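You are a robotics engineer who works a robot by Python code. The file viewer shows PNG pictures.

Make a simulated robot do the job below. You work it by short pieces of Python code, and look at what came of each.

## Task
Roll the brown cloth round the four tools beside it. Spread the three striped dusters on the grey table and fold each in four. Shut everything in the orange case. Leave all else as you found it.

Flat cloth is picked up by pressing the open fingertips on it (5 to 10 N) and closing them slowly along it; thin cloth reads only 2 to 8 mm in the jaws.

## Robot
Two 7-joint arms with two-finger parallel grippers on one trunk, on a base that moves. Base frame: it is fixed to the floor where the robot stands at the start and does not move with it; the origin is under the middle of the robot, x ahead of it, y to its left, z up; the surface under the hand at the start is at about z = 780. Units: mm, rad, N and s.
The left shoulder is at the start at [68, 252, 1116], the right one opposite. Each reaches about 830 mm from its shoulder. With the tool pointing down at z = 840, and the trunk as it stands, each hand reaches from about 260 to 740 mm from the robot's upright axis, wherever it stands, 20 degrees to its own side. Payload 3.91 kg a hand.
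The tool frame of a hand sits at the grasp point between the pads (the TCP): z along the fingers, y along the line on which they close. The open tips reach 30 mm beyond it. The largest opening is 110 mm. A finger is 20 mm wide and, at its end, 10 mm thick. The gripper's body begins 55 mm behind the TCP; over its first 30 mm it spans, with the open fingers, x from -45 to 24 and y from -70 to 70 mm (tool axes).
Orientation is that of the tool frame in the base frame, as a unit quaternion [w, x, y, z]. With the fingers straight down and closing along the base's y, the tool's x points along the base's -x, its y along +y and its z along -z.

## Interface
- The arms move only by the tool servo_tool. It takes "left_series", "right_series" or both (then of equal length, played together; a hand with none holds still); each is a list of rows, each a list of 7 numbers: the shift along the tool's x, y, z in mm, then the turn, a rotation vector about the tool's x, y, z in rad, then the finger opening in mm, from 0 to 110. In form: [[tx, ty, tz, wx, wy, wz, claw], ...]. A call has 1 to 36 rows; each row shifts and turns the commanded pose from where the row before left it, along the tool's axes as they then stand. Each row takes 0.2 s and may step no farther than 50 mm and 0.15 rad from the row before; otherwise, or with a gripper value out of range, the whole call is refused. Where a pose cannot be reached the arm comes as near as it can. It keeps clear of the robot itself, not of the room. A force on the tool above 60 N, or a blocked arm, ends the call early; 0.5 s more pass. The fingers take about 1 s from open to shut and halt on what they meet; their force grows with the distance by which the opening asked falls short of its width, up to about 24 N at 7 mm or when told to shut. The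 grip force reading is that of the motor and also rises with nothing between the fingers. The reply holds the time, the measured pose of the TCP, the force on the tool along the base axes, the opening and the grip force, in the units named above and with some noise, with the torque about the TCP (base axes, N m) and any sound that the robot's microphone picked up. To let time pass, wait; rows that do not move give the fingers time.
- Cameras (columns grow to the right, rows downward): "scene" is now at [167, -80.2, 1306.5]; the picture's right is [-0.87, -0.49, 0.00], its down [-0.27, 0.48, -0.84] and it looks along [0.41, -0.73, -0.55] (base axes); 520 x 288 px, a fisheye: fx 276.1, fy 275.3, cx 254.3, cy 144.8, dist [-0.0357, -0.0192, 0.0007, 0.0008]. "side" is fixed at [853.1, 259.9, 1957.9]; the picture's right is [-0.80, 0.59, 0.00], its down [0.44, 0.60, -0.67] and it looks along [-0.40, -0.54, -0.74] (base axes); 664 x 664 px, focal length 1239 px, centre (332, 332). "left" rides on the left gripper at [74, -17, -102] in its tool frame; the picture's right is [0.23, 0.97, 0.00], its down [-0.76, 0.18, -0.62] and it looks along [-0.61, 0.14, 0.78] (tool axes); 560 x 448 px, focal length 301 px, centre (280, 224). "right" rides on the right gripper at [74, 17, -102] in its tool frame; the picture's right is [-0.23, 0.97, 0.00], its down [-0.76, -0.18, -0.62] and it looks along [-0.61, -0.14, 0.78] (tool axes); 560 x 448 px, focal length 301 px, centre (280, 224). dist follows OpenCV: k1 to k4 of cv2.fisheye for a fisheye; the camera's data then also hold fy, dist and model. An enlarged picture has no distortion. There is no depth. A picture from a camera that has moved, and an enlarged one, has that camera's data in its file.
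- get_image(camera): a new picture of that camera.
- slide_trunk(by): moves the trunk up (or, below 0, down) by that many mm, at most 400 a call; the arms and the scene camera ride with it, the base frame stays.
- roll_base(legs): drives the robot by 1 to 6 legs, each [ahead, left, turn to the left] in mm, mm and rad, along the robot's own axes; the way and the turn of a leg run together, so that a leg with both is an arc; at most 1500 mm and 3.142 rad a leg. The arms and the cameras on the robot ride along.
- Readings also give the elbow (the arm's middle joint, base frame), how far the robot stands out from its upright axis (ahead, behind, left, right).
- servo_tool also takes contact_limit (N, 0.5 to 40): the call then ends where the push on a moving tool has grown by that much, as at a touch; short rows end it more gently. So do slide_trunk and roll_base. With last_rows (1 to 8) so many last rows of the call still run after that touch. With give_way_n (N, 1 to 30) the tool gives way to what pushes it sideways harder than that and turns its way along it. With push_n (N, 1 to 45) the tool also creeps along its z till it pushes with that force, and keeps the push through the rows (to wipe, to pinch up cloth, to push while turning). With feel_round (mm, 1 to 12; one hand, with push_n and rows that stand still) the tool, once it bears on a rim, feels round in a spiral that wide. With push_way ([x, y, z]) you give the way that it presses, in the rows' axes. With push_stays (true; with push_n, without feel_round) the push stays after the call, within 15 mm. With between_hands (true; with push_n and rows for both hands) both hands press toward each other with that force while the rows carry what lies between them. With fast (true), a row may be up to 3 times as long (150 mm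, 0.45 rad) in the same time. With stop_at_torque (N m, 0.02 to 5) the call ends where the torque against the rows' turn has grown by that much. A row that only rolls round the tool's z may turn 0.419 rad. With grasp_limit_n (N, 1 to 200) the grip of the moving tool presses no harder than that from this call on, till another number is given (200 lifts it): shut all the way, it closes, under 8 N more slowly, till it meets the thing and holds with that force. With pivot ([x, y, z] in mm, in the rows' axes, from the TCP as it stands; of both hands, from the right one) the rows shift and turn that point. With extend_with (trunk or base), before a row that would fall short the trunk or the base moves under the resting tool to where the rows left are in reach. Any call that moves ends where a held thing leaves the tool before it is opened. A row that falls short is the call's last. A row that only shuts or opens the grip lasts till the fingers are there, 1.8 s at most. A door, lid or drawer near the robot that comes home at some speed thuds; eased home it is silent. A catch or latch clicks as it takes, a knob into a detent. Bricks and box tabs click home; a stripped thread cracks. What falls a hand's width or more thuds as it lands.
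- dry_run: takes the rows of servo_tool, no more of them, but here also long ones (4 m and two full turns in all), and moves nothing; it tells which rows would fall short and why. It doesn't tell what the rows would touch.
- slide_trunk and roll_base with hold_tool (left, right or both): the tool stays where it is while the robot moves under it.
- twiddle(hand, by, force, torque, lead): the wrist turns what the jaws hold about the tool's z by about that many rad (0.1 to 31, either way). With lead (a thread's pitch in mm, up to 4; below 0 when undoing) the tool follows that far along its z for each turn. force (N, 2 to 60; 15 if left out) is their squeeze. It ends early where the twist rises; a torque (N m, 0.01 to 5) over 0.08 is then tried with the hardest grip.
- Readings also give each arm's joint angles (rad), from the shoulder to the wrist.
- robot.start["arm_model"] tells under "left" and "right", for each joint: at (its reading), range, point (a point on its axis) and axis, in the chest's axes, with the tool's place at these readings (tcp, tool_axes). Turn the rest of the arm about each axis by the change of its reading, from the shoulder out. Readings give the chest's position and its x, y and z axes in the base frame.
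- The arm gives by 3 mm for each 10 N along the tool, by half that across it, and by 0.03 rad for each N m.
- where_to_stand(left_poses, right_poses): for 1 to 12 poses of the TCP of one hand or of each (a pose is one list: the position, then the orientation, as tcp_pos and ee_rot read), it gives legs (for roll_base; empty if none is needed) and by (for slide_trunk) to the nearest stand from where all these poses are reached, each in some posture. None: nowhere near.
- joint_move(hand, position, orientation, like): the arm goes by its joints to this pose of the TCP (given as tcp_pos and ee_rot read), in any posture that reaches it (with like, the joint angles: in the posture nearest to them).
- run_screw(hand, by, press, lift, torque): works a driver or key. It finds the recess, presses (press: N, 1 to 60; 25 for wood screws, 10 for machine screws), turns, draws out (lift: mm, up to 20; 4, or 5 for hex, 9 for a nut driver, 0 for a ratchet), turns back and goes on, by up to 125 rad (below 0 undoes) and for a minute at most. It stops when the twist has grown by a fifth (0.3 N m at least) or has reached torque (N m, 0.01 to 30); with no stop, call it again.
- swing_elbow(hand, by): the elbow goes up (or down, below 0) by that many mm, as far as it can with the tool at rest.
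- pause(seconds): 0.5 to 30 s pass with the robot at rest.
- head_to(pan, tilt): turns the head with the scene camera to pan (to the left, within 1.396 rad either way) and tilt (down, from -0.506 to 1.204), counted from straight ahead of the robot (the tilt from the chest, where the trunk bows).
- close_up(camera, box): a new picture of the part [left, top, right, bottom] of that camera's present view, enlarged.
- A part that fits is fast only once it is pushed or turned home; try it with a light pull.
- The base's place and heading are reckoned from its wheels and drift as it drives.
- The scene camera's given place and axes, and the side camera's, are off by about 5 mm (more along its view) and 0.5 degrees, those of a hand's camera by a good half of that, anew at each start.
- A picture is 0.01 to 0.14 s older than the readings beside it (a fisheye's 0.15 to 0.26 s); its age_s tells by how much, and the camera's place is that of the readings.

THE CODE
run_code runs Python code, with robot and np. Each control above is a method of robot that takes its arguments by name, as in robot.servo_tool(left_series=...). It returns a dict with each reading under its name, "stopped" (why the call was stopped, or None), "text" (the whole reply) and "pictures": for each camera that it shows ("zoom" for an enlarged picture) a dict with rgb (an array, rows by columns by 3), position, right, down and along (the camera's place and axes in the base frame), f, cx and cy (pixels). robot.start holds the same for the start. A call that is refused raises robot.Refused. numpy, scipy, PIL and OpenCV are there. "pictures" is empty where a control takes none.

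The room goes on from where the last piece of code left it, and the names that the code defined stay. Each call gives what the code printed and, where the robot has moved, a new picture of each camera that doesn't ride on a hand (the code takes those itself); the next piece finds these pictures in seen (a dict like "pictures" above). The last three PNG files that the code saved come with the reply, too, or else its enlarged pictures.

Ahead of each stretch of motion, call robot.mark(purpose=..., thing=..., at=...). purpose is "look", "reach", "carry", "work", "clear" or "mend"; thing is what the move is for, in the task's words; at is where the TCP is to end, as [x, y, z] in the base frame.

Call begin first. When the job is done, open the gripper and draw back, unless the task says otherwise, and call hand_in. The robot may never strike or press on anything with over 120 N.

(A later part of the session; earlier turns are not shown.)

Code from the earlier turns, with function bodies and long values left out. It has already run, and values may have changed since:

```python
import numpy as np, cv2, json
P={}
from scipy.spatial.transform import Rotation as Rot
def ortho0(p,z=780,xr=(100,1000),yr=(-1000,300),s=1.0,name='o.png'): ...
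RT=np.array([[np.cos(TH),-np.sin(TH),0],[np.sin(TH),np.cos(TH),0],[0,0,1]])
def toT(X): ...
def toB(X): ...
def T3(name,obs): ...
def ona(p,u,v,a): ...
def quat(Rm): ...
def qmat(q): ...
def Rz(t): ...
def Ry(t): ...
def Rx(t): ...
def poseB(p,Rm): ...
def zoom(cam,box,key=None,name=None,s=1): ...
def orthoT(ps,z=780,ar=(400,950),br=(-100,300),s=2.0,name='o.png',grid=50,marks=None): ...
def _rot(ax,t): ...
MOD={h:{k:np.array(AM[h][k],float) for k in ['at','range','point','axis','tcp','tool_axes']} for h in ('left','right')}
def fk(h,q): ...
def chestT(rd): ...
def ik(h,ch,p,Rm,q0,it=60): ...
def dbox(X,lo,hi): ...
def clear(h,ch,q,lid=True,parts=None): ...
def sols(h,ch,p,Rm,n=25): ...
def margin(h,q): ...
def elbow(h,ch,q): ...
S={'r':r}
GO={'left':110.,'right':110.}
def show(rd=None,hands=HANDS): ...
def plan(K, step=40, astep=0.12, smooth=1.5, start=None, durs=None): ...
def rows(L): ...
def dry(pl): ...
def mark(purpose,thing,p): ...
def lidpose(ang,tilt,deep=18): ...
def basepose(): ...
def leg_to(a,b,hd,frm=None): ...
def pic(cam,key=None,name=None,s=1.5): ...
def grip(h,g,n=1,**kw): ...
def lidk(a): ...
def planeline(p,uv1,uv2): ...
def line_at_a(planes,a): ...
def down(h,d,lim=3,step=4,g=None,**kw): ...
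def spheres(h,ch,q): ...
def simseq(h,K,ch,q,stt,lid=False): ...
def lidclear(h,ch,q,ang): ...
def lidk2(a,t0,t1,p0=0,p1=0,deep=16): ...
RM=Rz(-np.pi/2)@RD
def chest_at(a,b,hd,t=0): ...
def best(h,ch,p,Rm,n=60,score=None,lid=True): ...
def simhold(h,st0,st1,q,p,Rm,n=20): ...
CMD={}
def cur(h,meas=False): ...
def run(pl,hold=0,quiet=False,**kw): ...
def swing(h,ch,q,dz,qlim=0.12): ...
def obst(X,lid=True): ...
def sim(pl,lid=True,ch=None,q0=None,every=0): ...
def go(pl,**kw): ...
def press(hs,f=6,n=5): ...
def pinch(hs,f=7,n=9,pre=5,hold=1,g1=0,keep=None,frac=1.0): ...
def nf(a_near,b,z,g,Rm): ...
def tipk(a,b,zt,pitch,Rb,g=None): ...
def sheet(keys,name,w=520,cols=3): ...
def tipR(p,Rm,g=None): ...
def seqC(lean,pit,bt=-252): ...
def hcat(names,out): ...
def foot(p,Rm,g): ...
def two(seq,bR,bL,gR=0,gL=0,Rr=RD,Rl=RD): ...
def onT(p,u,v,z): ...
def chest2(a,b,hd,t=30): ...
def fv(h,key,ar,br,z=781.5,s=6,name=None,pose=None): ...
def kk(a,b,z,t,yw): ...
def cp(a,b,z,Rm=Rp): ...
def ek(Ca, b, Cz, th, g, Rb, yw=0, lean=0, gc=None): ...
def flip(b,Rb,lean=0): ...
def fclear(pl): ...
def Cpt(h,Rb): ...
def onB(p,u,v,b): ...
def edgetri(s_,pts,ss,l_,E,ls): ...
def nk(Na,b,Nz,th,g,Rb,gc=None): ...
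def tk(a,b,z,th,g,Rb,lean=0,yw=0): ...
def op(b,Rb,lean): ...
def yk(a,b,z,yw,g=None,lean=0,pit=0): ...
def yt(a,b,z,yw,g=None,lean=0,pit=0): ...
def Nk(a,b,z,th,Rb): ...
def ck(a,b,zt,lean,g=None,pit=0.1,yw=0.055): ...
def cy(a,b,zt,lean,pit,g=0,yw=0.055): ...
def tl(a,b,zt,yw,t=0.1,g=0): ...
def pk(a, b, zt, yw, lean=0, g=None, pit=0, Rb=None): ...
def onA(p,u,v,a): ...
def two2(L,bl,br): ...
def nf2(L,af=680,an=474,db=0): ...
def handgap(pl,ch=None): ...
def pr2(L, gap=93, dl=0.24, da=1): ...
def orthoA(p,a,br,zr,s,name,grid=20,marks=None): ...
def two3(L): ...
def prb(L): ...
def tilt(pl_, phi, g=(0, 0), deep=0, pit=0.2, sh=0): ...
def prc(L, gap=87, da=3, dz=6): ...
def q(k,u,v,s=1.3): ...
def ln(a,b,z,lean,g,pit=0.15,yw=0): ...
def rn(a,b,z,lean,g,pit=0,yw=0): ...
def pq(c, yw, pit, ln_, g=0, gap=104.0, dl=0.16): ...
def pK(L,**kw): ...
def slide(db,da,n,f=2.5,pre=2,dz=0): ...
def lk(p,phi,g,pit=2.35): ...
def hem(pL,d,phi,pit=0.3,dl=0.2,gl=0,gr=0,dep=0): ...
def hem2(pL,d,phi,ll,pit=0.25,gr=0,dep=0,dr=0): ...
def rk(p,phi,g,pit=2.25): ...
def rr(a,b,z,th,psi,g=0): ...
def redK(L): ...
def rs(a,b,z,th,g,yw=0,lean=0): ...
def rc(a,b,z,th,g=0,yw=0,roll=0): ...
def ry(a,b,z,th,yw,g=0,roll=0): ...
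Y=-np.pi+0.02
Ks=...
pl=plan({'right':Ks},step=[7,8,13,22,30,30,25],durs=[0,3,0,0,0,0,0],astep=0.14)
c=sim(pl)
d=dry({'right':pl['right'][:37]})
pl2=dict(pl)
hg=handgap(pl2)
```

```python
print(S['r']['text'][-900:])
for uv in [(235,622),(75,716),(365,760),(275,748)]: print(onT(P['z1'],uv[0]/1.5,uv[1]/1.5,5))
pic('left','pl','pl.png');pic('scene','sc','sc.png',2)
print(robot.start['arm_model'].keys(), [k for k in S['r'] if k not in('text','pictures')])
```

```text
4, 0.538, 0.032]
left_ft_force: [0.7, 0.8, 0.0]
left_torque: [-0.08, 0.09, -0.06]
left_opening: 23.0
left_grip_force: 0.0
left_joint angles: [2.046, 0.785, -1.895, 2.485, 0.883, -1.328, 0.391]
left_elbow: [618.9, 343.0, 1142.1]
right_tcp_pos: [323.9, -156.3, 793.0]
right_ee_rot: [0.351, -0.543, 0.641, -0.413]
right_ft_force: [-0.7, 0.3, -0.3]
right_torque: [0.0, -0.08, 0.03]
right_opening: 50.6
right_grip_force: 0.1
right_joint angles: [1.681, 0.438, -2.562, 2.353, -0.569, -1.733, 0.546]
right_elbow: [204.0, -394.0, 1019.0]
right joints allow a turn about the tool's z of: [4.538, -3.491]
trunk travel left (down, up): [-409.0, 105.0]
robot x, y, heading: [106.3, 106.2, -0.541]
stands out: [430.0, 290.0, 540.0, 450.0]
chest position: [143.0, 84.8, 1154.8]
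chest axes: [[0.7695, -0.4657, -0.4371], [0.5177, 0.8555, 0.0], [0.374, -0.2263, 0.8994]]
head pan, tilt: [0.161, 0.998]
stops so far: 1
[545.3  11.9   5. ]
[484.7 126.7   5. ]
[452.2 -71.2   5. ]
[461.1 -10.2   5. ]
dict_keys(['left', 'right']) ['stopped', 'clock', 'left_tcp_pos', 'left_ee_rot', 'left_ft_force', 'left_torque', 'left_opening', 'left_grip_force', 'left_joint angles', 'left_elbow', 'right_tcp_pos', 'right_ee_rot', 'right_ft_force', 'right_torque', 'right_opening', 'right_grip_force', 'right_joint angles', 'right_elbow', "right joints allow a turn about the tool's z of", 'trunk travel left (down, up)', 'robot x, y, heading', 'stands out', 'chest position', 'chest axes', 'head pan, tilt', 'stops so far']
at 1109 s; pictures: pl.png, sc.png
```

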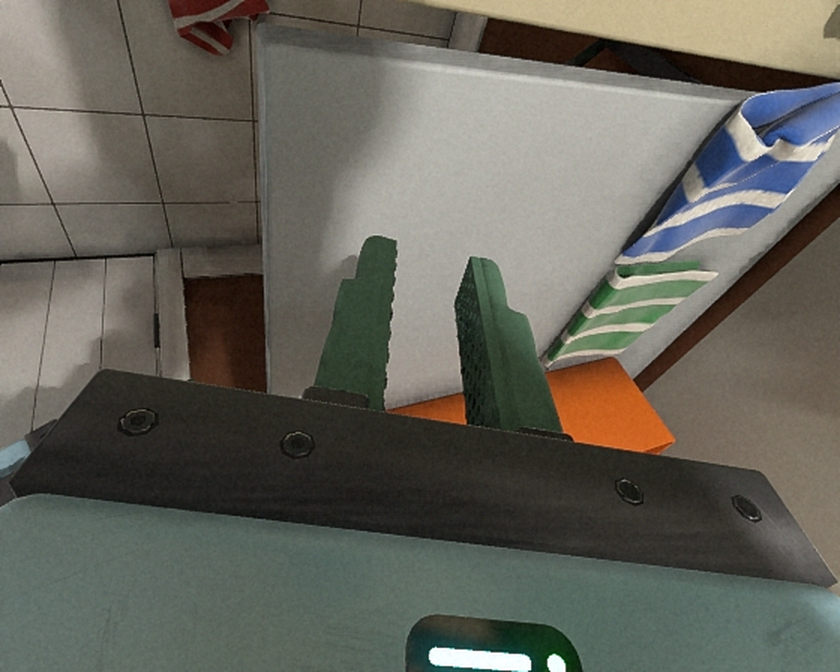

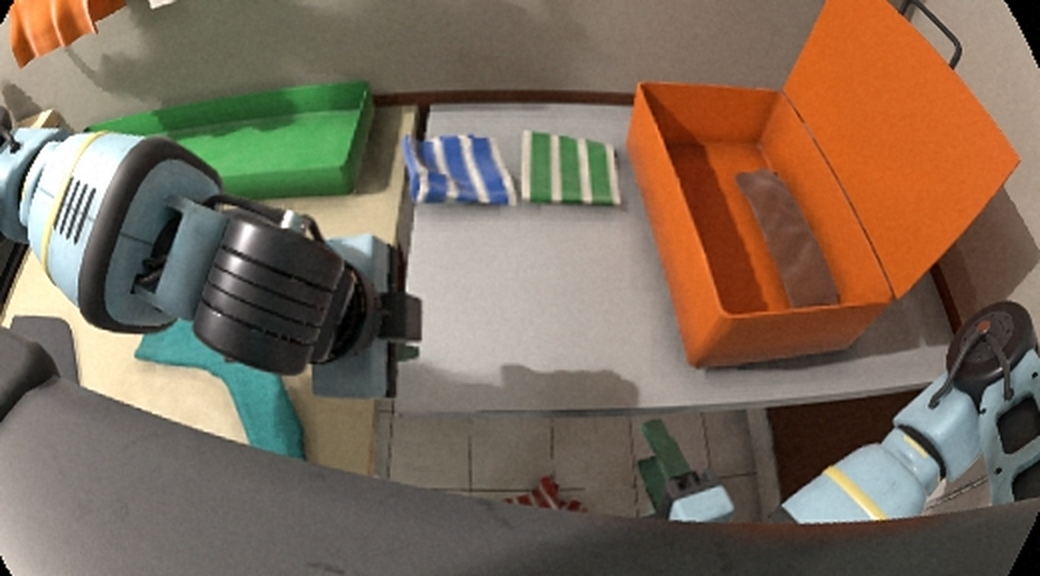

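```python
for uv in [(225,55),(178,38),(170,0),(268,12)]: print(onT(P['pl'],uv[0]/1.5,uv[1]/1.5,5))
def poseB(p,Rm):
    qq=Rot.from_matrix(RT@Rm).as_quat();return [*map(float,toB(p)),float(qq[3]),*map(float,qq[:3])]
print(poseB(*cur('right',True)[:2]), S['r']['right_tcp_pos'],S['r']['right_ee_rot'])
for nm,k in [('vert',rs(430,0,0,0,40)),('p0.4',rs(430,0,0,0.4,40))]:
    for h in ('right','left'):
        r_=robot.where_to_stand(**{h+'_poses':[poseB(k[0],k[1])]});print(nm,h,r_['text'] if isinstance(r_,dict) and 'text' in r_ else r_)
```

```text
[462.8 -76.7   5. ]
[388.7 -56.7   5. ]
[385.9  -0.9   5. ]
[540.9   1.    5. ]
[323.90000000000003, -156.30000000000004, 793.0, 0.35108778291996695, -0.5431358009274703, 0.6411603101187999, -0.4131032887348899] [323.9, -156.3, 793.0] [0.351, -0.543, 0.641, -0.413]
vert right legs: [[0.0, -75.0, 0.0], [0.0, 0.0, 1.047]]
by: -400.0
vert left legs: [[0.0, 0.0, -1.047]]
by: -400.0
p0.4 right legs: []
by: -400.0
p0.4 left legs: [[0.0, -150.0, 0.0], [0.0, 0.0, -0.524]]
by: -400.0
at 1109 s; pictures: scene, side
```

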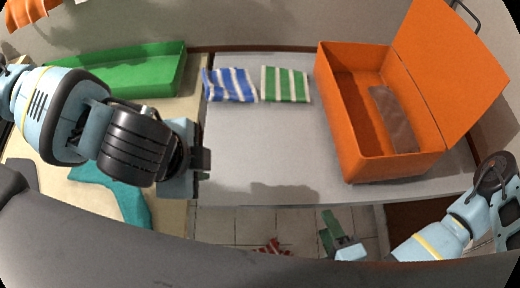

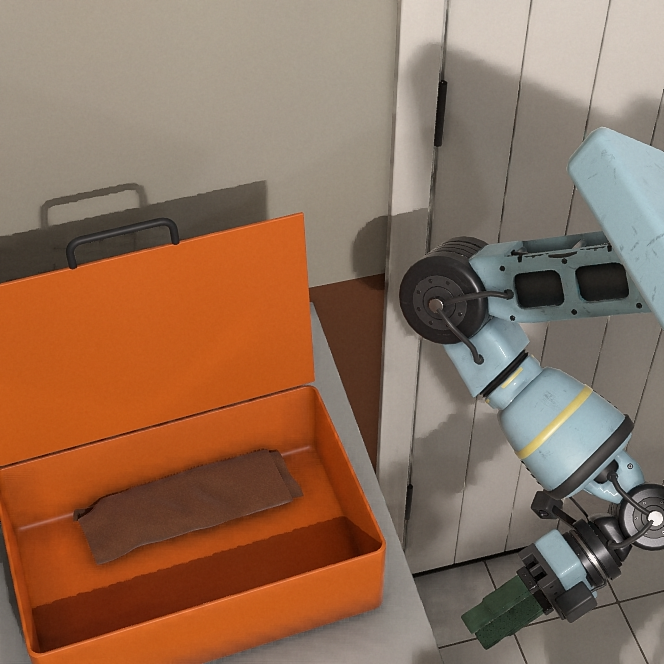

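```python
st=robot.start
for k in ('chest position','chest axes','trunk travel left (down, up)','stands out','head pan, tilt'): print(k,st.get(k),S['r'][k])
print(st['text'][:1500])
print({k:v for k,v in robot.start['arm_model']['right'].items()} if isinstance(robot.start['arm_model']['right'],dict) else robot.start['arm_model']['right'])
print(MOD['right']['range'], toT(P['sc']['position']))
```

```text
chest position [50.4, 0.1, 1125.9] [143.0, 84.8, 1154.8]
chest axes [[0.8787, 0.0, -0.4774], [0.0, 1.0, 0.0], [0.4774, 0.0, 0.8787]] [[0.7695, -0.4657, -0.4371], [0.5177, 0.8555, 0.0], [0.374, -0.2263, 0.8994]]
trunk travel left (down, up) [-381.0, 134.0] [-409.0, 105.0]
stands out [470.0, 300.0, 310.0, 580.0] [430.0, 290.0, 540.0, 450.0]
head pan, tilt [-1.059, 0.581] [0.161, 0.998]
clock: 0.0
left_tcp_pos: [429.7, -57.3, 1193.6]
left_ee_rot: [-0.002, -0.003, 1.0, 0.002]
left_ft_force: [0.0, 0.0, 0.0]
left_torque: [0.0, 0.0, 0.0]
left_opening: 109.9
left_grip_force: 0.1
left_joint angles: [2.672, 0.016, -1.525, 1.297, -0.993, 1.775, -1.778]
left_elbow: [342.0, 228.0, 1307.1]
right_tcp_pos: [356.1, -438.7, 1229.8]
right_ee_rot: [0.001, 0.003, 1.0, -0.002]
right_ft_force: [0.0, 0.0, 0.0]
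right_torque: [0.0, 0.0, 0.0]
right_opening: 109.9
right_grip_force: 0.0
right_joint angles: [0.642, 2.269, 0.237, 1.745, 2.335, -1.773, 0.297]
right_elbow: [64.9, -502.9, 1337.0]
trunk travel left (down, up): [-381.0, 134.0]
robot x, y, heading: [5.1, -1.0, 0.004]
stands out: [470.0, 300.0, 310.0, 580.0]
chest position: [50.4, 0.1, 1125.9]
chest axes: [[0.8787, 0.0, -0.4774], [0.0, 1.0, 0.0], [0.4774, 0.0, 0.8787]]
head pan, tilt: [-1.059, 0.581]
{'at': [0.64141, 2.26823, 0.23649, 1.74515, 2.33595, -1.7736, 0.29723], 'range': [[-1.15192, 2.96706], [-0.40143, 2.56563], [-2.56563, 2.56563], [0.03491, 2.51327], [-2.86234, 2.86234], [-2.00713, 2.00713], [-3.00197, 3.00197]], 'point': [[20.0, -182.0, 0.0], [20.0, -252.0, 0.0], [-18.4, -328.5, 51.4], [-87.8, -502.6, 193.0], [-24.1, -496.8, 273.5], [128.0, -438.0, 404.1], [154.3, -438.2, 355.8]], 'axis': [[0.0, -1.0, 0.0], [-0.8012, 0.0, -0.5984], [-0.3843, -0.7665, 0.5146], [-0.6336, 0.6244, 0.4568], [0.728, 0.2812, 0.6253], [0.2499, -0.9581, 0.1399], [0.4788, -0.0033, -0.8779]], 'slides': [False, False, False, False, False, False, False], 'tcp': [219.0, -438.7, 237.3], 'tool_axes': [[-0.8779, 0.0067, -0.4788], [0.0075, 1.0, 0.0003], [0.4788, -0.0033, -0.8779]]}
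[[-1.2  3. ]
 [-0.4  2.6]
 [-2.6  2.6]
 [ 0.   2.5]
 [-2.9  2.9]
 [-2.   2. ]
 [-3.   3. ]] [ 240.7  116.6 1303.6]
at 1109 s; pictures: none, as the robot has not moved
```

```python
p,Rm,_=ry(388,45,820,-0.6,-np.pi+0.02)
C=p+Rm@[74,17,-102];r_=Rm@[-0.23,0.97,0];d_=Rm@[-0.76,-0.18,-0.62];al=Rm@[-0.61,-0.14,0.78]
for nm,(u,v) in [('foot1',(335,232)),('foot2',(197,210)),('corner',(372,245)),('skirt',(70,208)),('doorfloor',(585,370)),('wheel',(545,30))]:
    ray=al+r_*(u/1.5-280)/301+d_*(v/1.5-224)/301;print(nm,(C+ray*(-C[2]/ray[2])).round(0))
import re,time
def reach(h,p,Rm):
    t=robot.where_to_stand(**{h+'_poses':[poseB(p,Rm)]})['text'];return t.replace('\n',' ')
t0=time.time()
for a in (300,400,500,600,700):
    k=rs(a,-130,0,0.4,40);print(a,reach('right',k[0],k[1]))
print(time.time()-t0)
```

```text
foot1 [-656. -482.    0.]
foot2 [-1494.  -461.     0.]
corner [-502. -513.    0.]
skirt [-3100.  -558.     0.]
doorfloor [ 177. -826.   -0.]
wheel [95. -5.  0.]
300 legs: [[-75.0, 0.0, 0.0], [0.0, 0.0, 0.262]] by: -400.0
400 legs: [] by: -400.0
500 legs: [[0.0, -75.0, 0.0], [0.0, 0.0, 0.524]] by: -400.0
600 legs: [[0.0, -75.0, 0.0], [0.0, 0.0, 0.524]] by: -400.0
700 legs: [[75.0, -300.0, 0.0], [0.0, 0.0, 1.047]] by: -400.0
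0.7099411487579346
at 1109 s; pictures: scene, side
```

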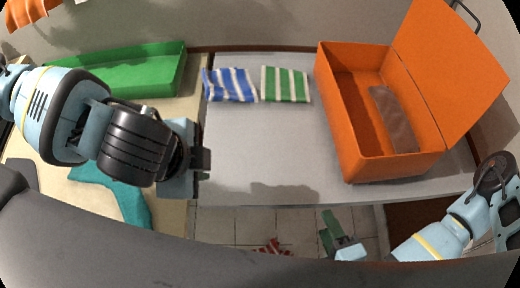

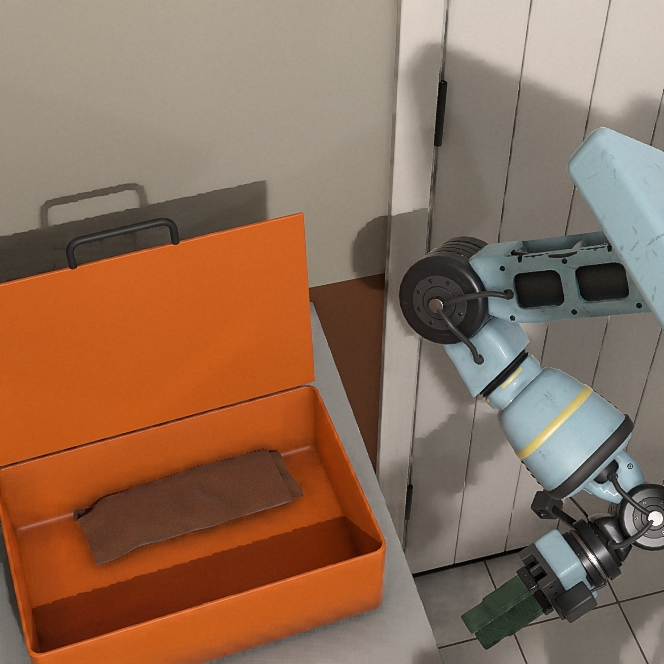

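```python
def okh(h,p,Rm):
    t=reach(h,p,Rm);return t.startswith('legs: []'),t
pts=[]
for (b,z,th) in [(-130,0,0.4),(-130,60,0.5),(-130,150,0.6),(-130,250,0.7),(0,0,0.4),(-260,0,0.4),(100,60,0.5),(-330,60,0.5)]:
    lo,hi=400,900
    k=rs(lo,b,z,th,40)
    if not okh('right',k[0],k[1])[0]: print('lo fails',b,z);continue
    for i in range(7):
        m=(lo+hi)/2;k=rs(m,b,z,th,40)
        o,t=okh('right',k[0],k[1])
        if o: lo=m;tt=t
        else: hi=m
    k=rs(lo,b,z,th,40);w=k[0]-190*k[1][:,2];pts.append(w);print(b,z,lo,tt,w.round(0))
from scipy.optimize import least_squares
pts=np.array(pts);f=least_squares(lambda x:np.linalg.norm(pts-x[:3],axis=1)-x[3],[100,-130,740,630]);print(f.x,f.fun.round(1))
```

```text
-130 0 462.5 legs: [] by: -400.0 [ 377. -130.  203.]
-130 60 501.5625 legs: [] by: -400.0 [ 396. -130.  253.]
-130 150 642.1875 legs: [] by: -400.0 [ 518. -130.  332.]
-130 250 739.84375 legs: [] by: -400.0 [ 598. -130.  418.]
lo fails 0 0
-260 0 474.21875 legs: [] by: -400.0 [ 389. -260.  203.]
lo fails 100 60
lo fails -330 60
[-23382.6  -5182.8  26888.2  36075.6] [  9.8 -14.7   7.9  -2.6  -0.4]
at 1109 s; pictures: scene, side
```

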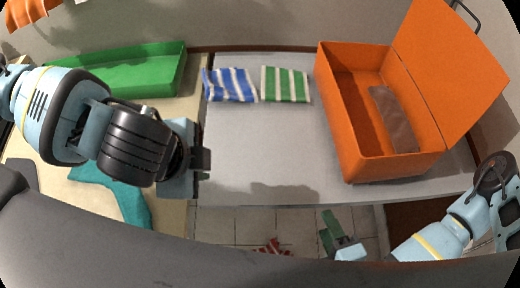

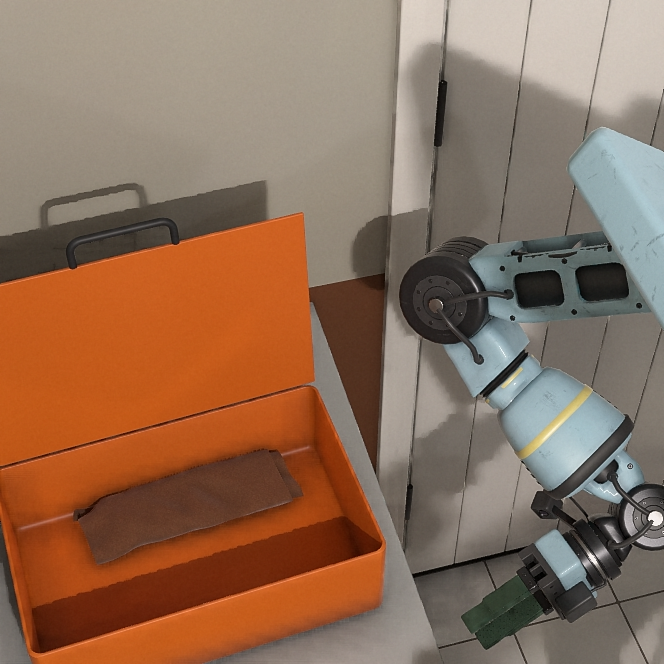

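```python
ch0=chestT(S['r'])
for tgt in [pk(480,300,1260,0,0.2,24,0.8,Rb=RM),pk(430,330,1280,0,0.2,24,0.7,Rb=RM),pk(400,330,1300,0,0.2,24,0.6,Rb=RM)]:
    pl=plan({'left':[pk(480,250,1050,0,0.2,24,0.4,Rb=RM),tgt]},step=45)
    sim(pl);dry(pl)
    q=np.array(S['r']['left_joint angles'])
    for p,Rm,g in pl['left']: q,ok=ik('left',ch0,p,Rm,q)
    print('elbow',elbow('left',ch0,q))
    for dt in (0,0.3,0.6):
        qq=q.copy();w=(1e9,)
        for f_ in np.linspace(0,1,9):
            ch=(ch0[0]+np.array([-40,0,-405])*f_,ch0[1]@Ry(dt*f_));qq,ok=ik('left',ch,tgt[0]+np.array([0,0,-405])*f_,tgt[1],qq);c=clear('left',ch,qq)
            if c[0]<w[0]:w=c
        print('   dtilt',dt,ok,w,elbow('left',ch,qq))
pl=plan({'right':[rs(340,-50,730,0.75,40,0.1),rs(335,-60,640,0.35,40,0)]},step=40)
sim(pl,every=3);dry(pl)
```

```text
sim left worst (148, 'cream', 'body', 0) arm (242, 'cream', 'wrist', 0) ok False q [2.94, 1.08, -1.45, 2.33, 1.77, -1.62, -0.18]
dry 11 rows: left hand would fall short: row 2, 3, 4, 5, 6, 7, 8, 9, 10 (row 2: joint 4 at its end (1 is at the shoulder); short by 21.0 mm and 0.0 rad; another posture of the arm reaches the last pose; with extend_with the robot looks for a place from which the rows are in reach)
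elbow [ 324.3  629.7 1293.5]
   dtilt 0 True (41, 'cream', 'elbow') [295.6 625.6 883. ]
   dtilt 0.3 True (9, 'cream', 'elbow') [322.8 614.6 856.9]
   dtilt 0.6 True (-32, 'cream', 'upper') [363.1 586.9 818.9]
 sim left worst (148, 'cream', 'body', 0) arm (242, 'cream', 'wrist', 0) ok False q [2.94, 1.12, -1.26, 2.28, 1.99, -1.79, -0.19]
dry 11 rows: left hand would fall short: row 2, 3, 4, 5, 6, 7, 8, 9, 10, 11 (row 2: joint 4 at its end (1 is at the shoulder); short by 28.0 mm and 0.0 rad; another posture of the arm reaches the last pose; with extend_with the robot looks for a place from which the rows are in reach)
elbow [ 314.6  638.5 1287.9]
   dtilt 0 True (38, 'cream', 'elbow') [285.4 635.6 876.6]
   dtilt 0.3 True (10, 'cream', 'elbow') [314.9 621.1 856.6]
   dtilt 0.6 False (-34, 'cream', 'elbow') [343.2 609.6 814.3]
 sim left worst (148, 'cream', 'body', 0) arm (242, 'cream', 'wrist', 0) ok False q [2.94, 1.05, -1.17, 2.18, 2.13, -1.9, -0.13]
dry 12 rows: left hand would fall short: row 2, 3, 4, 5, 6, 7, 8, 9, 10, 11 (row 2: joint 4 at its end (1 is at the shoulder); short by 20.0 mm and 0.0 rad; another posture of the arm reaches the last pose; with extend_with the robot looks for a place from which the rows are in reach)
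elbow [ 321.5  625.1 1304. ]
   dtilt 0 True (49, 'cream', 'elbow') [292.6 622.8 891.1]
   dtilt 0.3 False (18, 'cream', 'upper') [323.2 609.1 866.5]
   dtilt 0.6 False (-34, 'cream', 'elbow') [340.  612.8 814.1]
    right 0 True [358.3 -31.1 793. ] el [ 323.6 -303.  1014.9] [1.66, 0.47, -2.54, 2.35, -0.58, -1.71, 0.52] (95, 'lid', 'elbow')
    right 3 True [335.2 -43.6 768.5] el [ 316.5 -312.9 1015.9] [1.66, 0.5, -2.5, 2.4, -0.36, -1.64, 0.52] (101, 'lid', 'elbow')
    right 6 True [321.7 -55.3 717.6] el [ 314.9 -317.3 1019.6] [1.66, 0.53, -2.43, 2.32, -0.0, -1.42, 0.52] (91, 'table', 'body')
    right 9 True [324.7 -60.  668.2] el [ 321.6 -308.5 1019. ] [1.66, 0.49, -2.39, 2.16, 0.28, -1.19, 0.47] (68, 'table', 'body')
 sim right worst (68, 'table', 'body', 9) arm (95, 'lid', 'elbow', 0) ok True q [1.66, 0.49, -2.39, 2.16, 0.28, -1.19, 0.47]
dry 9 rows: every row is in reach
at 1109 s; pictures: scene, side
```

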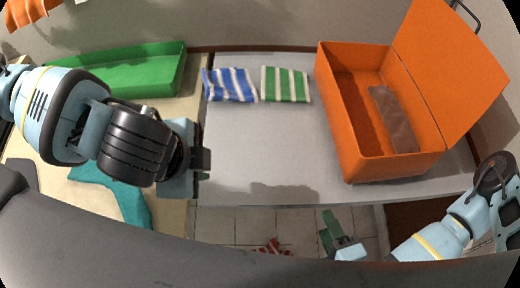

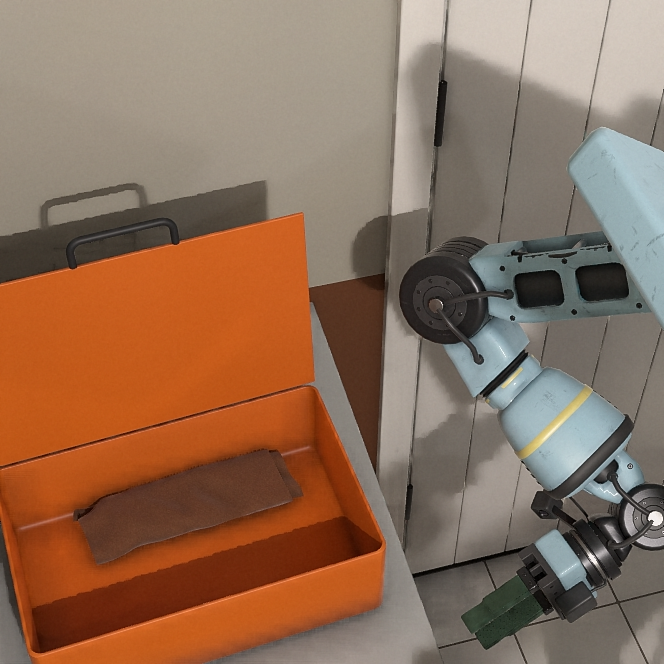

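```python
K={'left':[pk(535,235,980,0,0.2,24,0.35,Rb=RM),pk(560,280,1160,0,0.2,24,0.5,Rb=RM),pk(500,310,1310,0,0.2,24,0.8,Rb=RM)],
   'right':[rs(345,-45,740,0.85,40,0.12),rs(335,-55,670,0.5,40,0.05),rs(335,-60,600,0.3,40,0)]}
pl=plan(K,step=42)
c=sim(pl);d=dry(pl)
if d and c>10:
    mark('mend','red striped duster',pl['right'][-1][0])
    run(pl)
    pic('right','pr','pr.png')
```

```text
sim left worst (148, 'cream', 'body', 0) arm (242, 'cream', 'wrist', 0) ok False q [2.91, 1.03, -1.37, 2.14, 1.77, -1.7, -0.31]
 sim right worst (70, 'table', 'body', 11) arm (95, 'lid', 'elbow', 0) ok True q [1.61, 0.46, -2.39, 2.02, 0.31, -1.09, 0.46]
dry 13 rows: every row is in reach
t 1111.7 stopped: None | base [ 61.8 137.1] -0.178 chest z 1154.5
  left p [ 478.3  317.  1331.2] z [0.7, -0.2, -0.68] x [0.14, 0.98, -0.14] F [1.2 0.7 0. ] op 23.0 gf 0.1 el [ 351.3  612.7 1291.1] q [2.78, 1.01, -1.21, 2.13, 1.74, -1.78, -0.3]
  right p [326.6 -59.6 627.9] z [0.3, 0.0, -0.96] x [-0.0, -1.0, -0.01] F [-0.8 -0.3 -0.4] op 40.7 gf 0.0 el [ 267.6 -327.2  965. ] q [1.4, 0.6, -2.13, 2.02, 0.28, -1.15, 0.2]
   * left joints allow a turn about the tool's z of [2.618, -1.92]
   * right joints allow a turn about the tool's z of [4.363, -3.665]
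   * stops so far 1
at 1112 s; pictures: scene, side, pr.png
```

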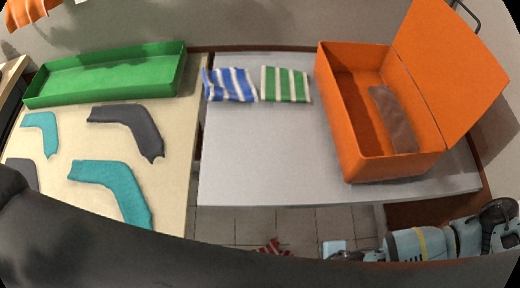

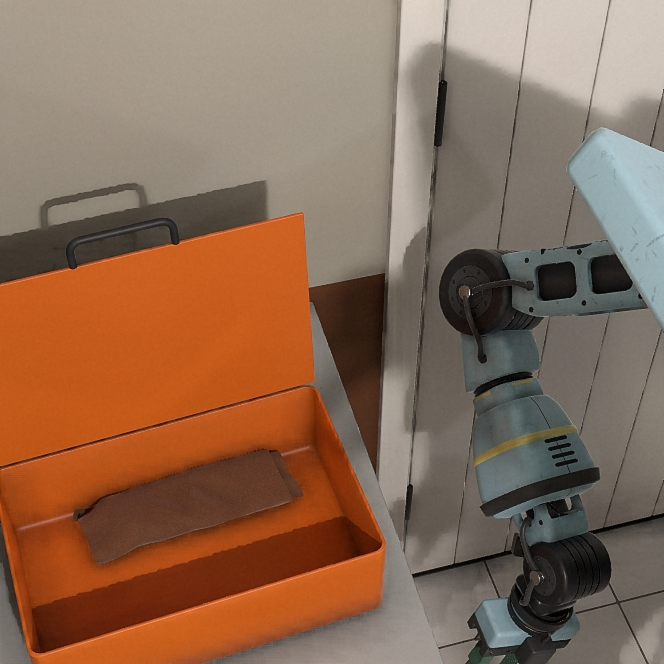

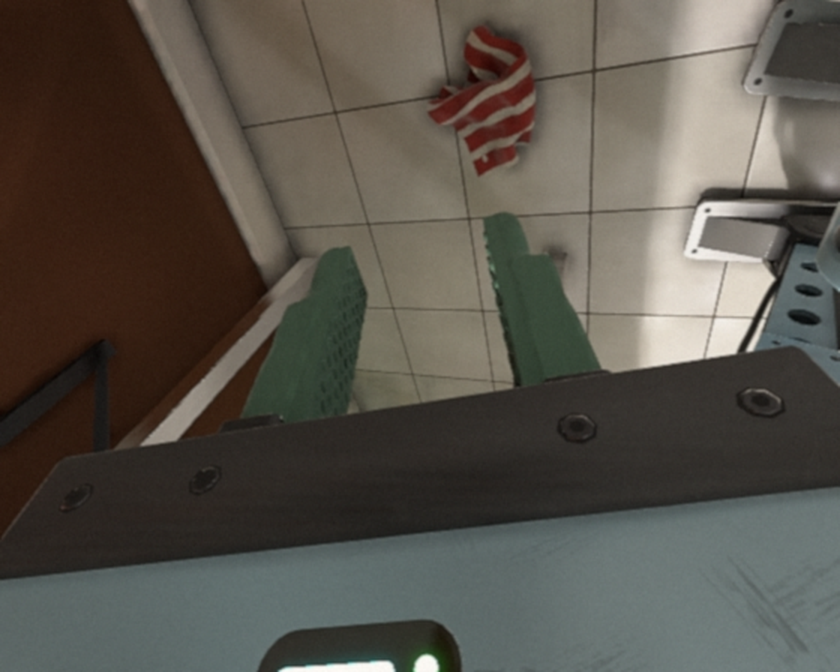

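```python
zoom('right',[265,5,385,125],'z1','z1.png',1.6)
orthoT(P['z1'],5,(330,590),(-110,170),3.2,'o.png',20)
for nm,uv in [('footR toe',(745,85)),('footR toe2',(780,2)),('footL toe',(685,255)),('footL toe2',(700,203)),('thing',(560,265))]: print(nm,onT(P['pr'],uv[0]/1.5,uv[1]/1.5,10))
```

```text
Traceback (most recent call last):
  File "code481", line 3, in <module>
    for nm,uv in [('footR toe',(745,85)),('footR toe2',(780,2)),('footL toe',(685,255)),('footL toe2',(700,203)),('thing',(560,265))]: print(nm,onT(P['pr'],uv[0]/1.5,uv[1]/1.5,10))
                                                                                                                                                ~~~^^^^^^^^^^^^^^^^^^^^^^^^^^^^^^^^
  File "code136", line 1, in onT
    def onT(p,u,v,z): return toT(onz(p,u,v,z))
                                 ~~~^^^^^^^^^
  File "code3", line 16, in onz
    d=ray(p,u,v); o=np.array(p['position']); return o+d*(z-o[2])/d[2]
TypeError: 'numpy.ndarray' object is not callable
at 1112 s; pictures: z1.png, o.png
```

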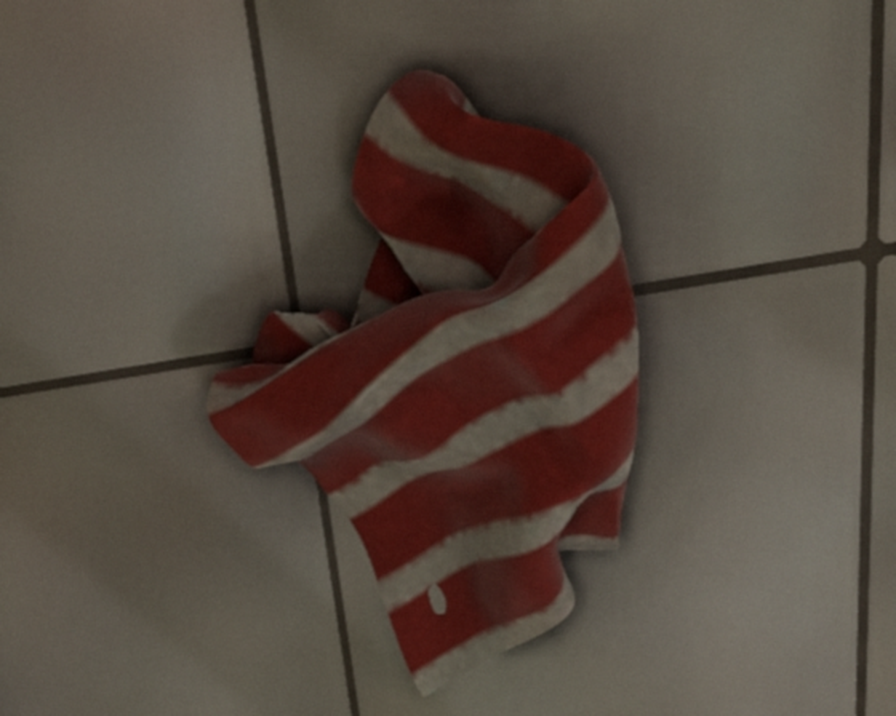

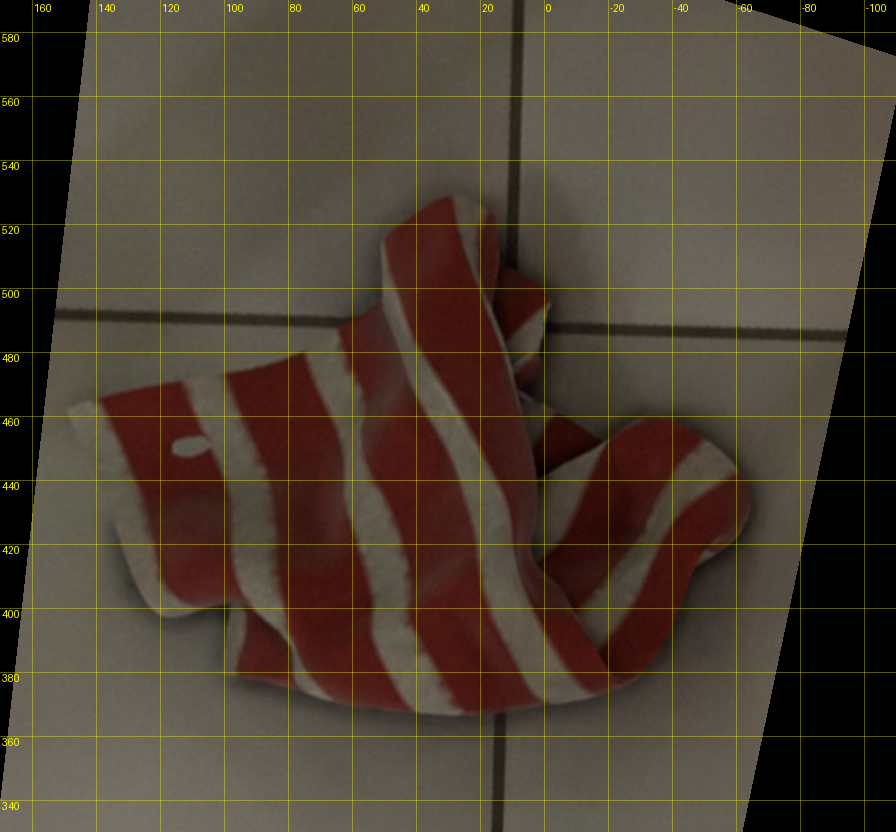

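```python
import linecache
src=''.join(linecache.getlines('code3'))
i=src.find('def ray');j=src.find('\ndef ',i+5);print(src[i:j]);exec(src[i:j])
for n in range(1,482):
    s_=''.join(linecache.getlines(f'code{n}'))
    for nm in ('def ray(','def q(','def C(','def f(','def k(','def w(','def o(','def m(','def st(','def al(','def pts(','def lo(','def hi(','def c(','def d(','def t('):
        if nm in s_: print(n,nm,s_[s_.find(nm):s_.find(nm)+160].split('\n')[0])
```

```text
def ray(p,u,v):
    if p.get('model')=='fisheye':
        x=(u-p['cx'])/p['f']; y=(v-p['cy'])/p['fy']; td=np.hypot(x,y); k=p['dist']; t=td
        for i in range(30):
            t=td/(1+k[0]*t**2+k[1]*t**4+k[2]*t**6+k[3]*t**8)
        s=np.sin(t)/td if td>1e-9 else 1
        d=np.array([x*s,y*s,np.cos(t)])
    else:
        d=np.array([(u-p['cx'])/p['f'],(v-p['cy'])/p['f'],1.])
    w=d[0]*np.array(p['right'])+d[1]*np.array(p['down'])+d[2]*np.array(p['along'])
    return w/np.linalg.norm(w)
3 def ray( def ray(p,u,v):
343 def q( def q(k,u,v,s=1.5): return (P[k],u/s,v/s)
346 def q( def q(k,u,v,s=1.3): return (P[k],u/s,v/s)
at 1112 s; pictures: none, as the robot has not moved
```

```python
def q(k,u,v,s=1.3): return (P[k],u/s,v/s)
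for nm,uv in [('footR toe',(745,85)),('footR toe2',(780,2)),('footL toe',(685,255)),('footL toe2',(700,203)),('thing',(560,262)),('back leg',(312,262))]: print(nm,onT(P['pr'],uv[0]/1.5,uv[1]/1.5,5))
zoom('right',[330,120,560,290],'z2','z2.png',1.6)
for th in (0.2,0.4,0.6):
    for ln_ in (0,-0.3):
        kk=rs(447,128,0,th,36,0,ln_);print(th,ln_,reach('right',kk[0],kk[1]))
for (a,b) in [(390,20),(410,0),(440,-40)]:
    for th in (0.2,0.4):
        kk=rs(a,b,0,th,36);print(a,b,th,reach('right',kk[0],kk[1]))
```

```text
footR toe [113.8  63.5   5. ]
footR toe2 [ 95.3 -17.9   5. ]
footL toe [152.  305.1   5. ]
footL toe2 [142.5 217.3   5. ]
thing [344.  307.8   5. ]
back leg [850.8 280.5   5. ]
0.2 0 legs: [[0.0, -75.0, 0.0], [0.0, 0.0, 1.047]] by: -400.0
0.2 -0.3 legs: [[0.0, -75.0, 0.0], [0.0, 0.0, 1.047]] by: -400.0
0.4 0 legs: [[0.0, -75.0, 0.0], [0.0, 0.0, 1.047]] by: -400.0
0.4 -0.3 legs: [[0.0, -75.0, 0.0], [0.0, 0.0, 1.047]] by: -400.0
0.6 0 legs: [[-75.0, 75.0, 0.0], [0.0, 0.0, 0.262]] by: -400.0
0.6 -0.3 legs: [[-75.0, 75.0, 0.0], [0.0, 0.0, 0.262]] by: -400.0
390 20 0.2 legs: [[-75.0, 0.0, 0.0], [0.0, 0.0, 0.524]] by: -400.0
390 20 0.4 legs: [[-75.0, 75.0, 0.0], [0.0, 0.0, 0.262]] by: -400.0
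410 0 0.2 legs: [[0.0, -75.0, 0.0], [0.0, 0.0, 0.524]] by: -400.0
410 0 0.4 legs: [[-75.0, 0.0, 0.0], [0.0, 0.0, 0.524]] by: -400.0
440 -40 0.2 legs: [[0.0, -75.0, 0.0], [0.0, 0.0, 0.524]] by: -400.0
440 -40 0.4 legs: [] by: -400.0
at 1112 s; pictures: scene, side, z2.png
```

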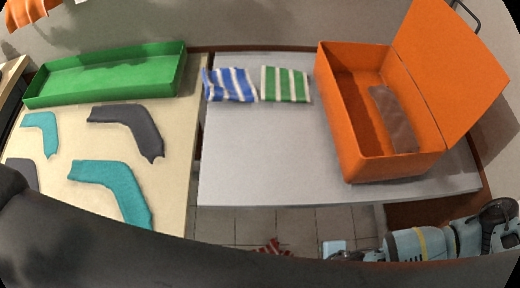

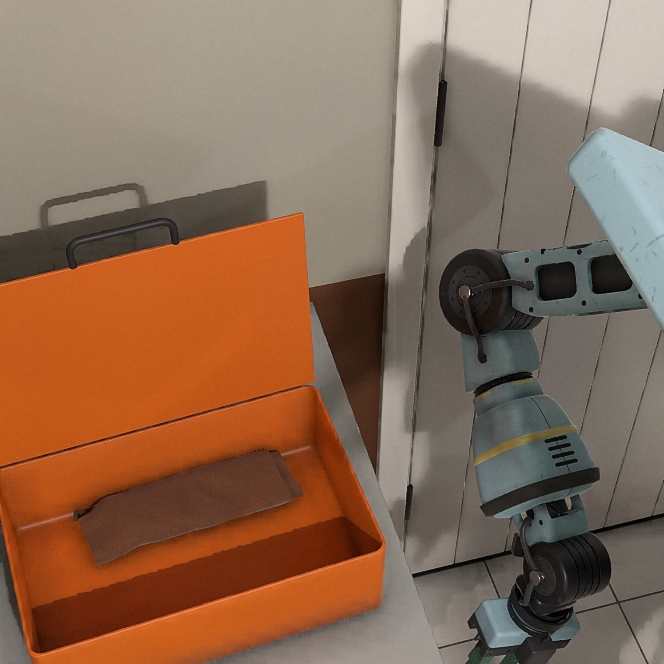

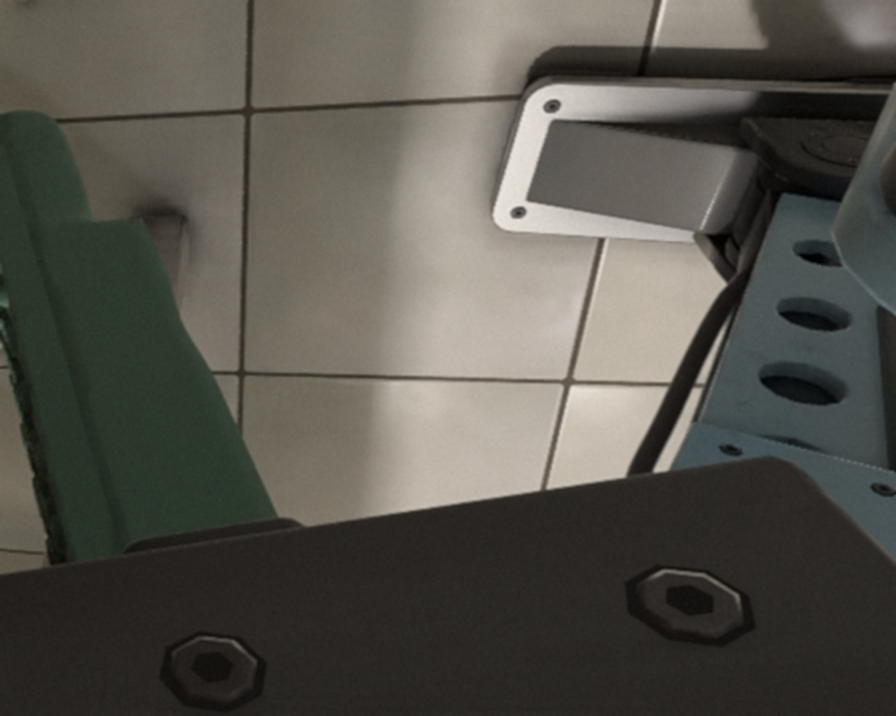

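```python
pl=plan({'right':[rs(340,-175,540,0.3,60,0)]},step=40)
c=sim(pl);d=dry(pl)
if d and c>10:
    mark('mend','red striped duster',(340,-175,370))
    run(pl,quiet=True)
    rd=robot.slide_trunk(by=-200);S['r']=rd;CMD.clear();show(rd)
    ch=chestT(rd);print(ch[0],np.arcsin(-ch[1][2,0]),rd['stands out'],rd['trunk travel left (down, up)'])
    for h in ('left','right'): print(h,clear(h,ch,np.array(rd[h+'_joint angles'])))
    pic('right','pr','pr.png');pic('scene','sc','sc.png',2);print(toT(P['sc']['position']))
```

```text
sim right worst (72, 'table', 'body', 0) arm (85, 'wallR', 'elbow', 5) ok True q [1.39, 0.79, -2.2, 1.8, 0.18, -0.79, 0.14]
dry 5 rows: every row is in reach
t 1116.3 stopped: None | base [ 61.7 137. ] -0.178 chest z 962.5
  left p [ 477.9  316.5 1131.9] z [0.71, -0.2, -0.68] x [0.14, 0.98, -0.14] F [ 1.4  1.2 -0.3] op 23.0 gf 0.0 el [ 422.9  587.7 1075. ] q [2.76, 0.94, -0.82, 2.21, 1.76, -2.01, -0.18]
  right p [ 331.  -175.7  369.7] z [0.3, 0.0, -0.96] x [0.01, -1.0, 0.0] F [-0.7 -0.3 -0.1] op 60.7 gf 0.0 el [ 136.5 -382.2  735.1] q [0.96, 0.92, -1.44, 1.85, 0.14, -0.89, -0.35]
   * stops so far 1
[142.6 122.8 962.5] 0.6709112671021389 [420.0, 320.0, 580.0, 570.0] [-209.0, 305.0]
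left (153, 'cream', 'upper')
right (75, 'wallR', 'elbow')
[ 302.4  105.3 1094.4]
at 1116 s; pictures: scene, side, pr.png, sc.png
```

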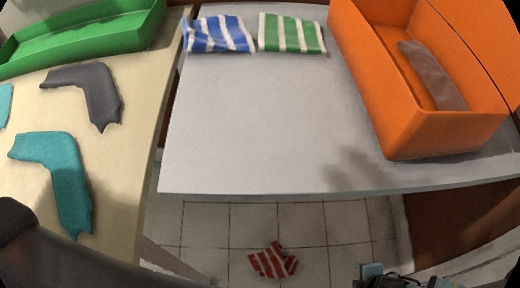

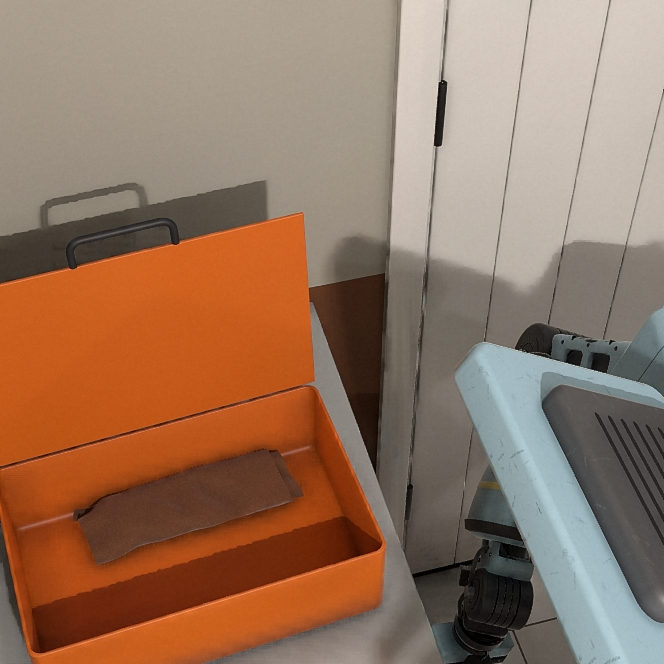

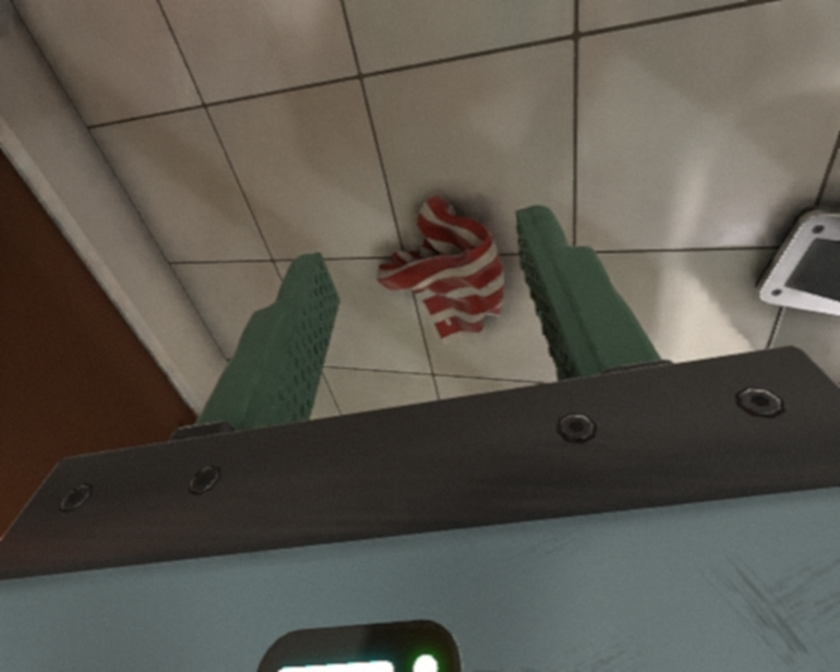

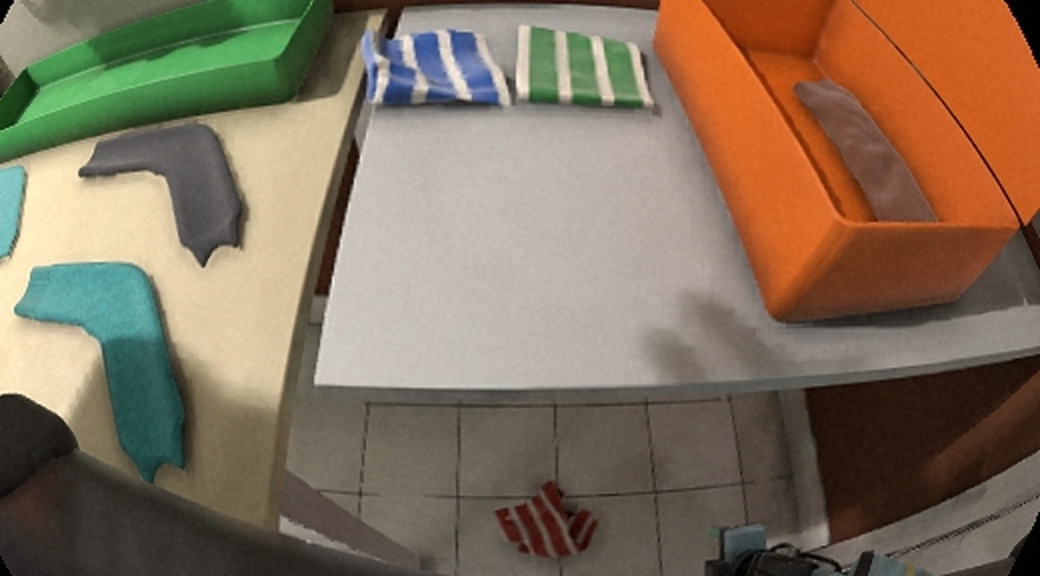

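```python
ch0=chestT(S['r']);qL=np.array(S['r']['left_joint angles']);pL,RL,_=cur('left')
def lowclear(qq,tg):
    w_=1e9
    for dx,dt in ((35,0.23),(-30,0.1)):
        ch=(ch0[0]+np.array([dx,-0.18*dx,-205]),ch0[1]@Ry(dt))
        w_=min(w_,clear('left',ch,qq)[0])
        q2,ok=ik('left',ch,tg[0]+np.array([0,0,-205]),tg[1],qq);w_=min(w_,clear('left',ch,q2)[0])
    return w_
res=[]
for a in (150,250,350,450):
  for b in (350,500,650,800):
    for z in (1000,1150,1300):
      for th in (0.8,1.5):
        for yw in (0,0.8):
            tg=pk(a,b,z,yw,0.2,24,th,Rb=RM);pl=plan({'left':[tg]},step=80,astep=0.3,smooth=0);qq=qL.copy();okk=True
            for p_,R_,g_ in pl['left']:
                qq,ok=ik('left',ch0,p_,R_,qq,30);okk&=ok or p_ is pl['left'][0][0]
            if okk: res.append((lowclear(qq,tg),round(np.linalg.norm(tg[0]-pL)),a,b,z,th,yw,elbow('left',ch0,qq).round().tolist()))
for r_ in sorted([r for r in res if r[0]>20],key=lambda r:r[1])[:12]: print(r_)
print(len(res),sorted(res,reverse=True)[:5])
```

```text
(37, 199, 450, 500, 1150, 1.5, 0, [143.0, 694.0, 912.0])
(37, 247, 350, 500, 1150, 1.5, 0, [156.0, 694.0, 897.0])
(37, 345, 450, 650, 1150, 1.5, 0, [122.0, 684.0, 878.0])
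(37, 375, 350, 650, 1150, 1.5, 0, [111.0, 676.0, 858.0])
(37, 387, 350, 650, 1000, 0.8, 0, [85.0, 668.0, 863.0])
(37, 426, 250, 650, 1150, 1.5, 0, [116.0, 680.0, 868.0])
(37, 435, 250, 650, 1000, 0.8, 0, [-4.0, 617.0, 868.0])
(36, 493, 450, 800, 1150, 1.5, 0, [159.0, 696.0, 905.0])
(37, 514, 350, 800, 1150, 1.5, 0, [149.0, 693.0, 896.0])
(37, 524, 350, 800, 1000, 0.8, 0, [97.0, 682.0, 907.0])
(37, 553, 250, 800, 1150, 1.5, 0, [119.0, 689.0, 912.0])
(37, 560, 250, 800, 1000, 0.8, 0, [16.0, 643.0, 929.0])
19 [(37, 560, 250, 800, 1000, 0.8, 0, [16.0, 643.0, 929.0]), (37, 553, 250, 800, 1150, 1.5, 0, [119.0, 689.0, 912.0]), (37, 524, 350, 800, 1000, 0.8, 0, [97.0, 682.0, 907.0]), (37, 514, 350, 800, 1150, 1.5, 0, [149.0, 693.0, 896.0]), (37, 435, 250, 650, 1000, 0.8, 0, [-4.0, 617.0, 868.0])]
at 1116 s; pictures: none, as the robot has not moved
```

```python
pl=plan({'left':[pk(470,520,1160,0,0.2,24,1.5,Rb=RM)]},step=35)
c=sim(pl);d=dry(pl)
if d and c>10:
    mark('mend','red striped duster',pl['left'][-1][0])
    run(pl)
    qq=np.array(S['r']['left_joint angles']);ch0=chestT(S['r']);lc=lowclear(qq,cur('left'));print('low clearance',lc)
    if lc>20:
        mark('mend','red striped duster',(331,-176,240))
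        rd=robot.slide_trunk(by=-130);S['r']=rd;CMD.clear();show(rd)
        ch=chestT(rd);print(ch[0],np.arcsin(-ch[1][2,0]),rd['stands out'],rd['trunk travel left (down, up)'])
        for h in ('left','right'): print(h,clear(h,ch,np.array(rd[h+'_joint angles'])))
        pic('right','pr','pr.png');pic('scene','sc','sc.png',2);print(toT(P['sc']['position']))
```

```text
sim left worst (140, 'cream', 'elbow', 5) arm (140, 'cream', 'elbow', 5) ok True q [2.75, 1.97, -0.79, 2.35, 1.71, -1.21, -1.06]
dry 8 rows: every row is in reach
t 1118.5 stopped: None | base [ 61.8 137.1] -0.178 chest z 962.5
  left p [ 441.6  526.4 1161.1] z [0.98, -0.2, -0.07] x [0.2, 0.98, -0.01] F [ 2.   1.1 -1.6] op 23.0 gf 0.1 el [138.6 694.4 920. ] q [2.66, 2.01, -0.74, 2.35, 1.74, -1.14, -1.08]
   * left joints allow a turn about the tool's z of [1.92, -4.363]
   * stops so far 1
low clearance 37
t 1120.6 stopped: None | base [ 61.7 137. ] -0.178 chest z 821.4
  left p [ 441.1  525.8 1031.4] z [0.98, -0.2, -0.07] x [0.2, 0.98, -0.01] F [ 2.2  0.4 -1.7] op 23.0 gf 0.1 el [106.7 665.3 794. ] q [2.58, 2.22, -0.53, 2.32, 1.97, -1.03, -1.19]
  right p [ 331.8 -176.   239.4] z [0.29, 0.0, -0.96] x [0.01, -1.0, -0.0] F [-0.6 -0.6 -0.2] op 60.7 gf 0.1 el [  97.7 -372.5  578.8] q [0.68, 0.9, -1.01, 1.96, 0.08, -0.95, -0.56]
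   * the trunk leant on something, up to 15 N 
   * stops so far 1
[183.8 115.7 821.4] 0.8023624179259846 [480.0, 320.0, 600.0, 570.0] [-79.0, 435.0]
left (33, 'cream', 'upper')
right (84, 'wallR', 'elbow')
[355.3  95.6 940.8]
at 1121 s; pictures: scene, side, pr.png, sc.png
```

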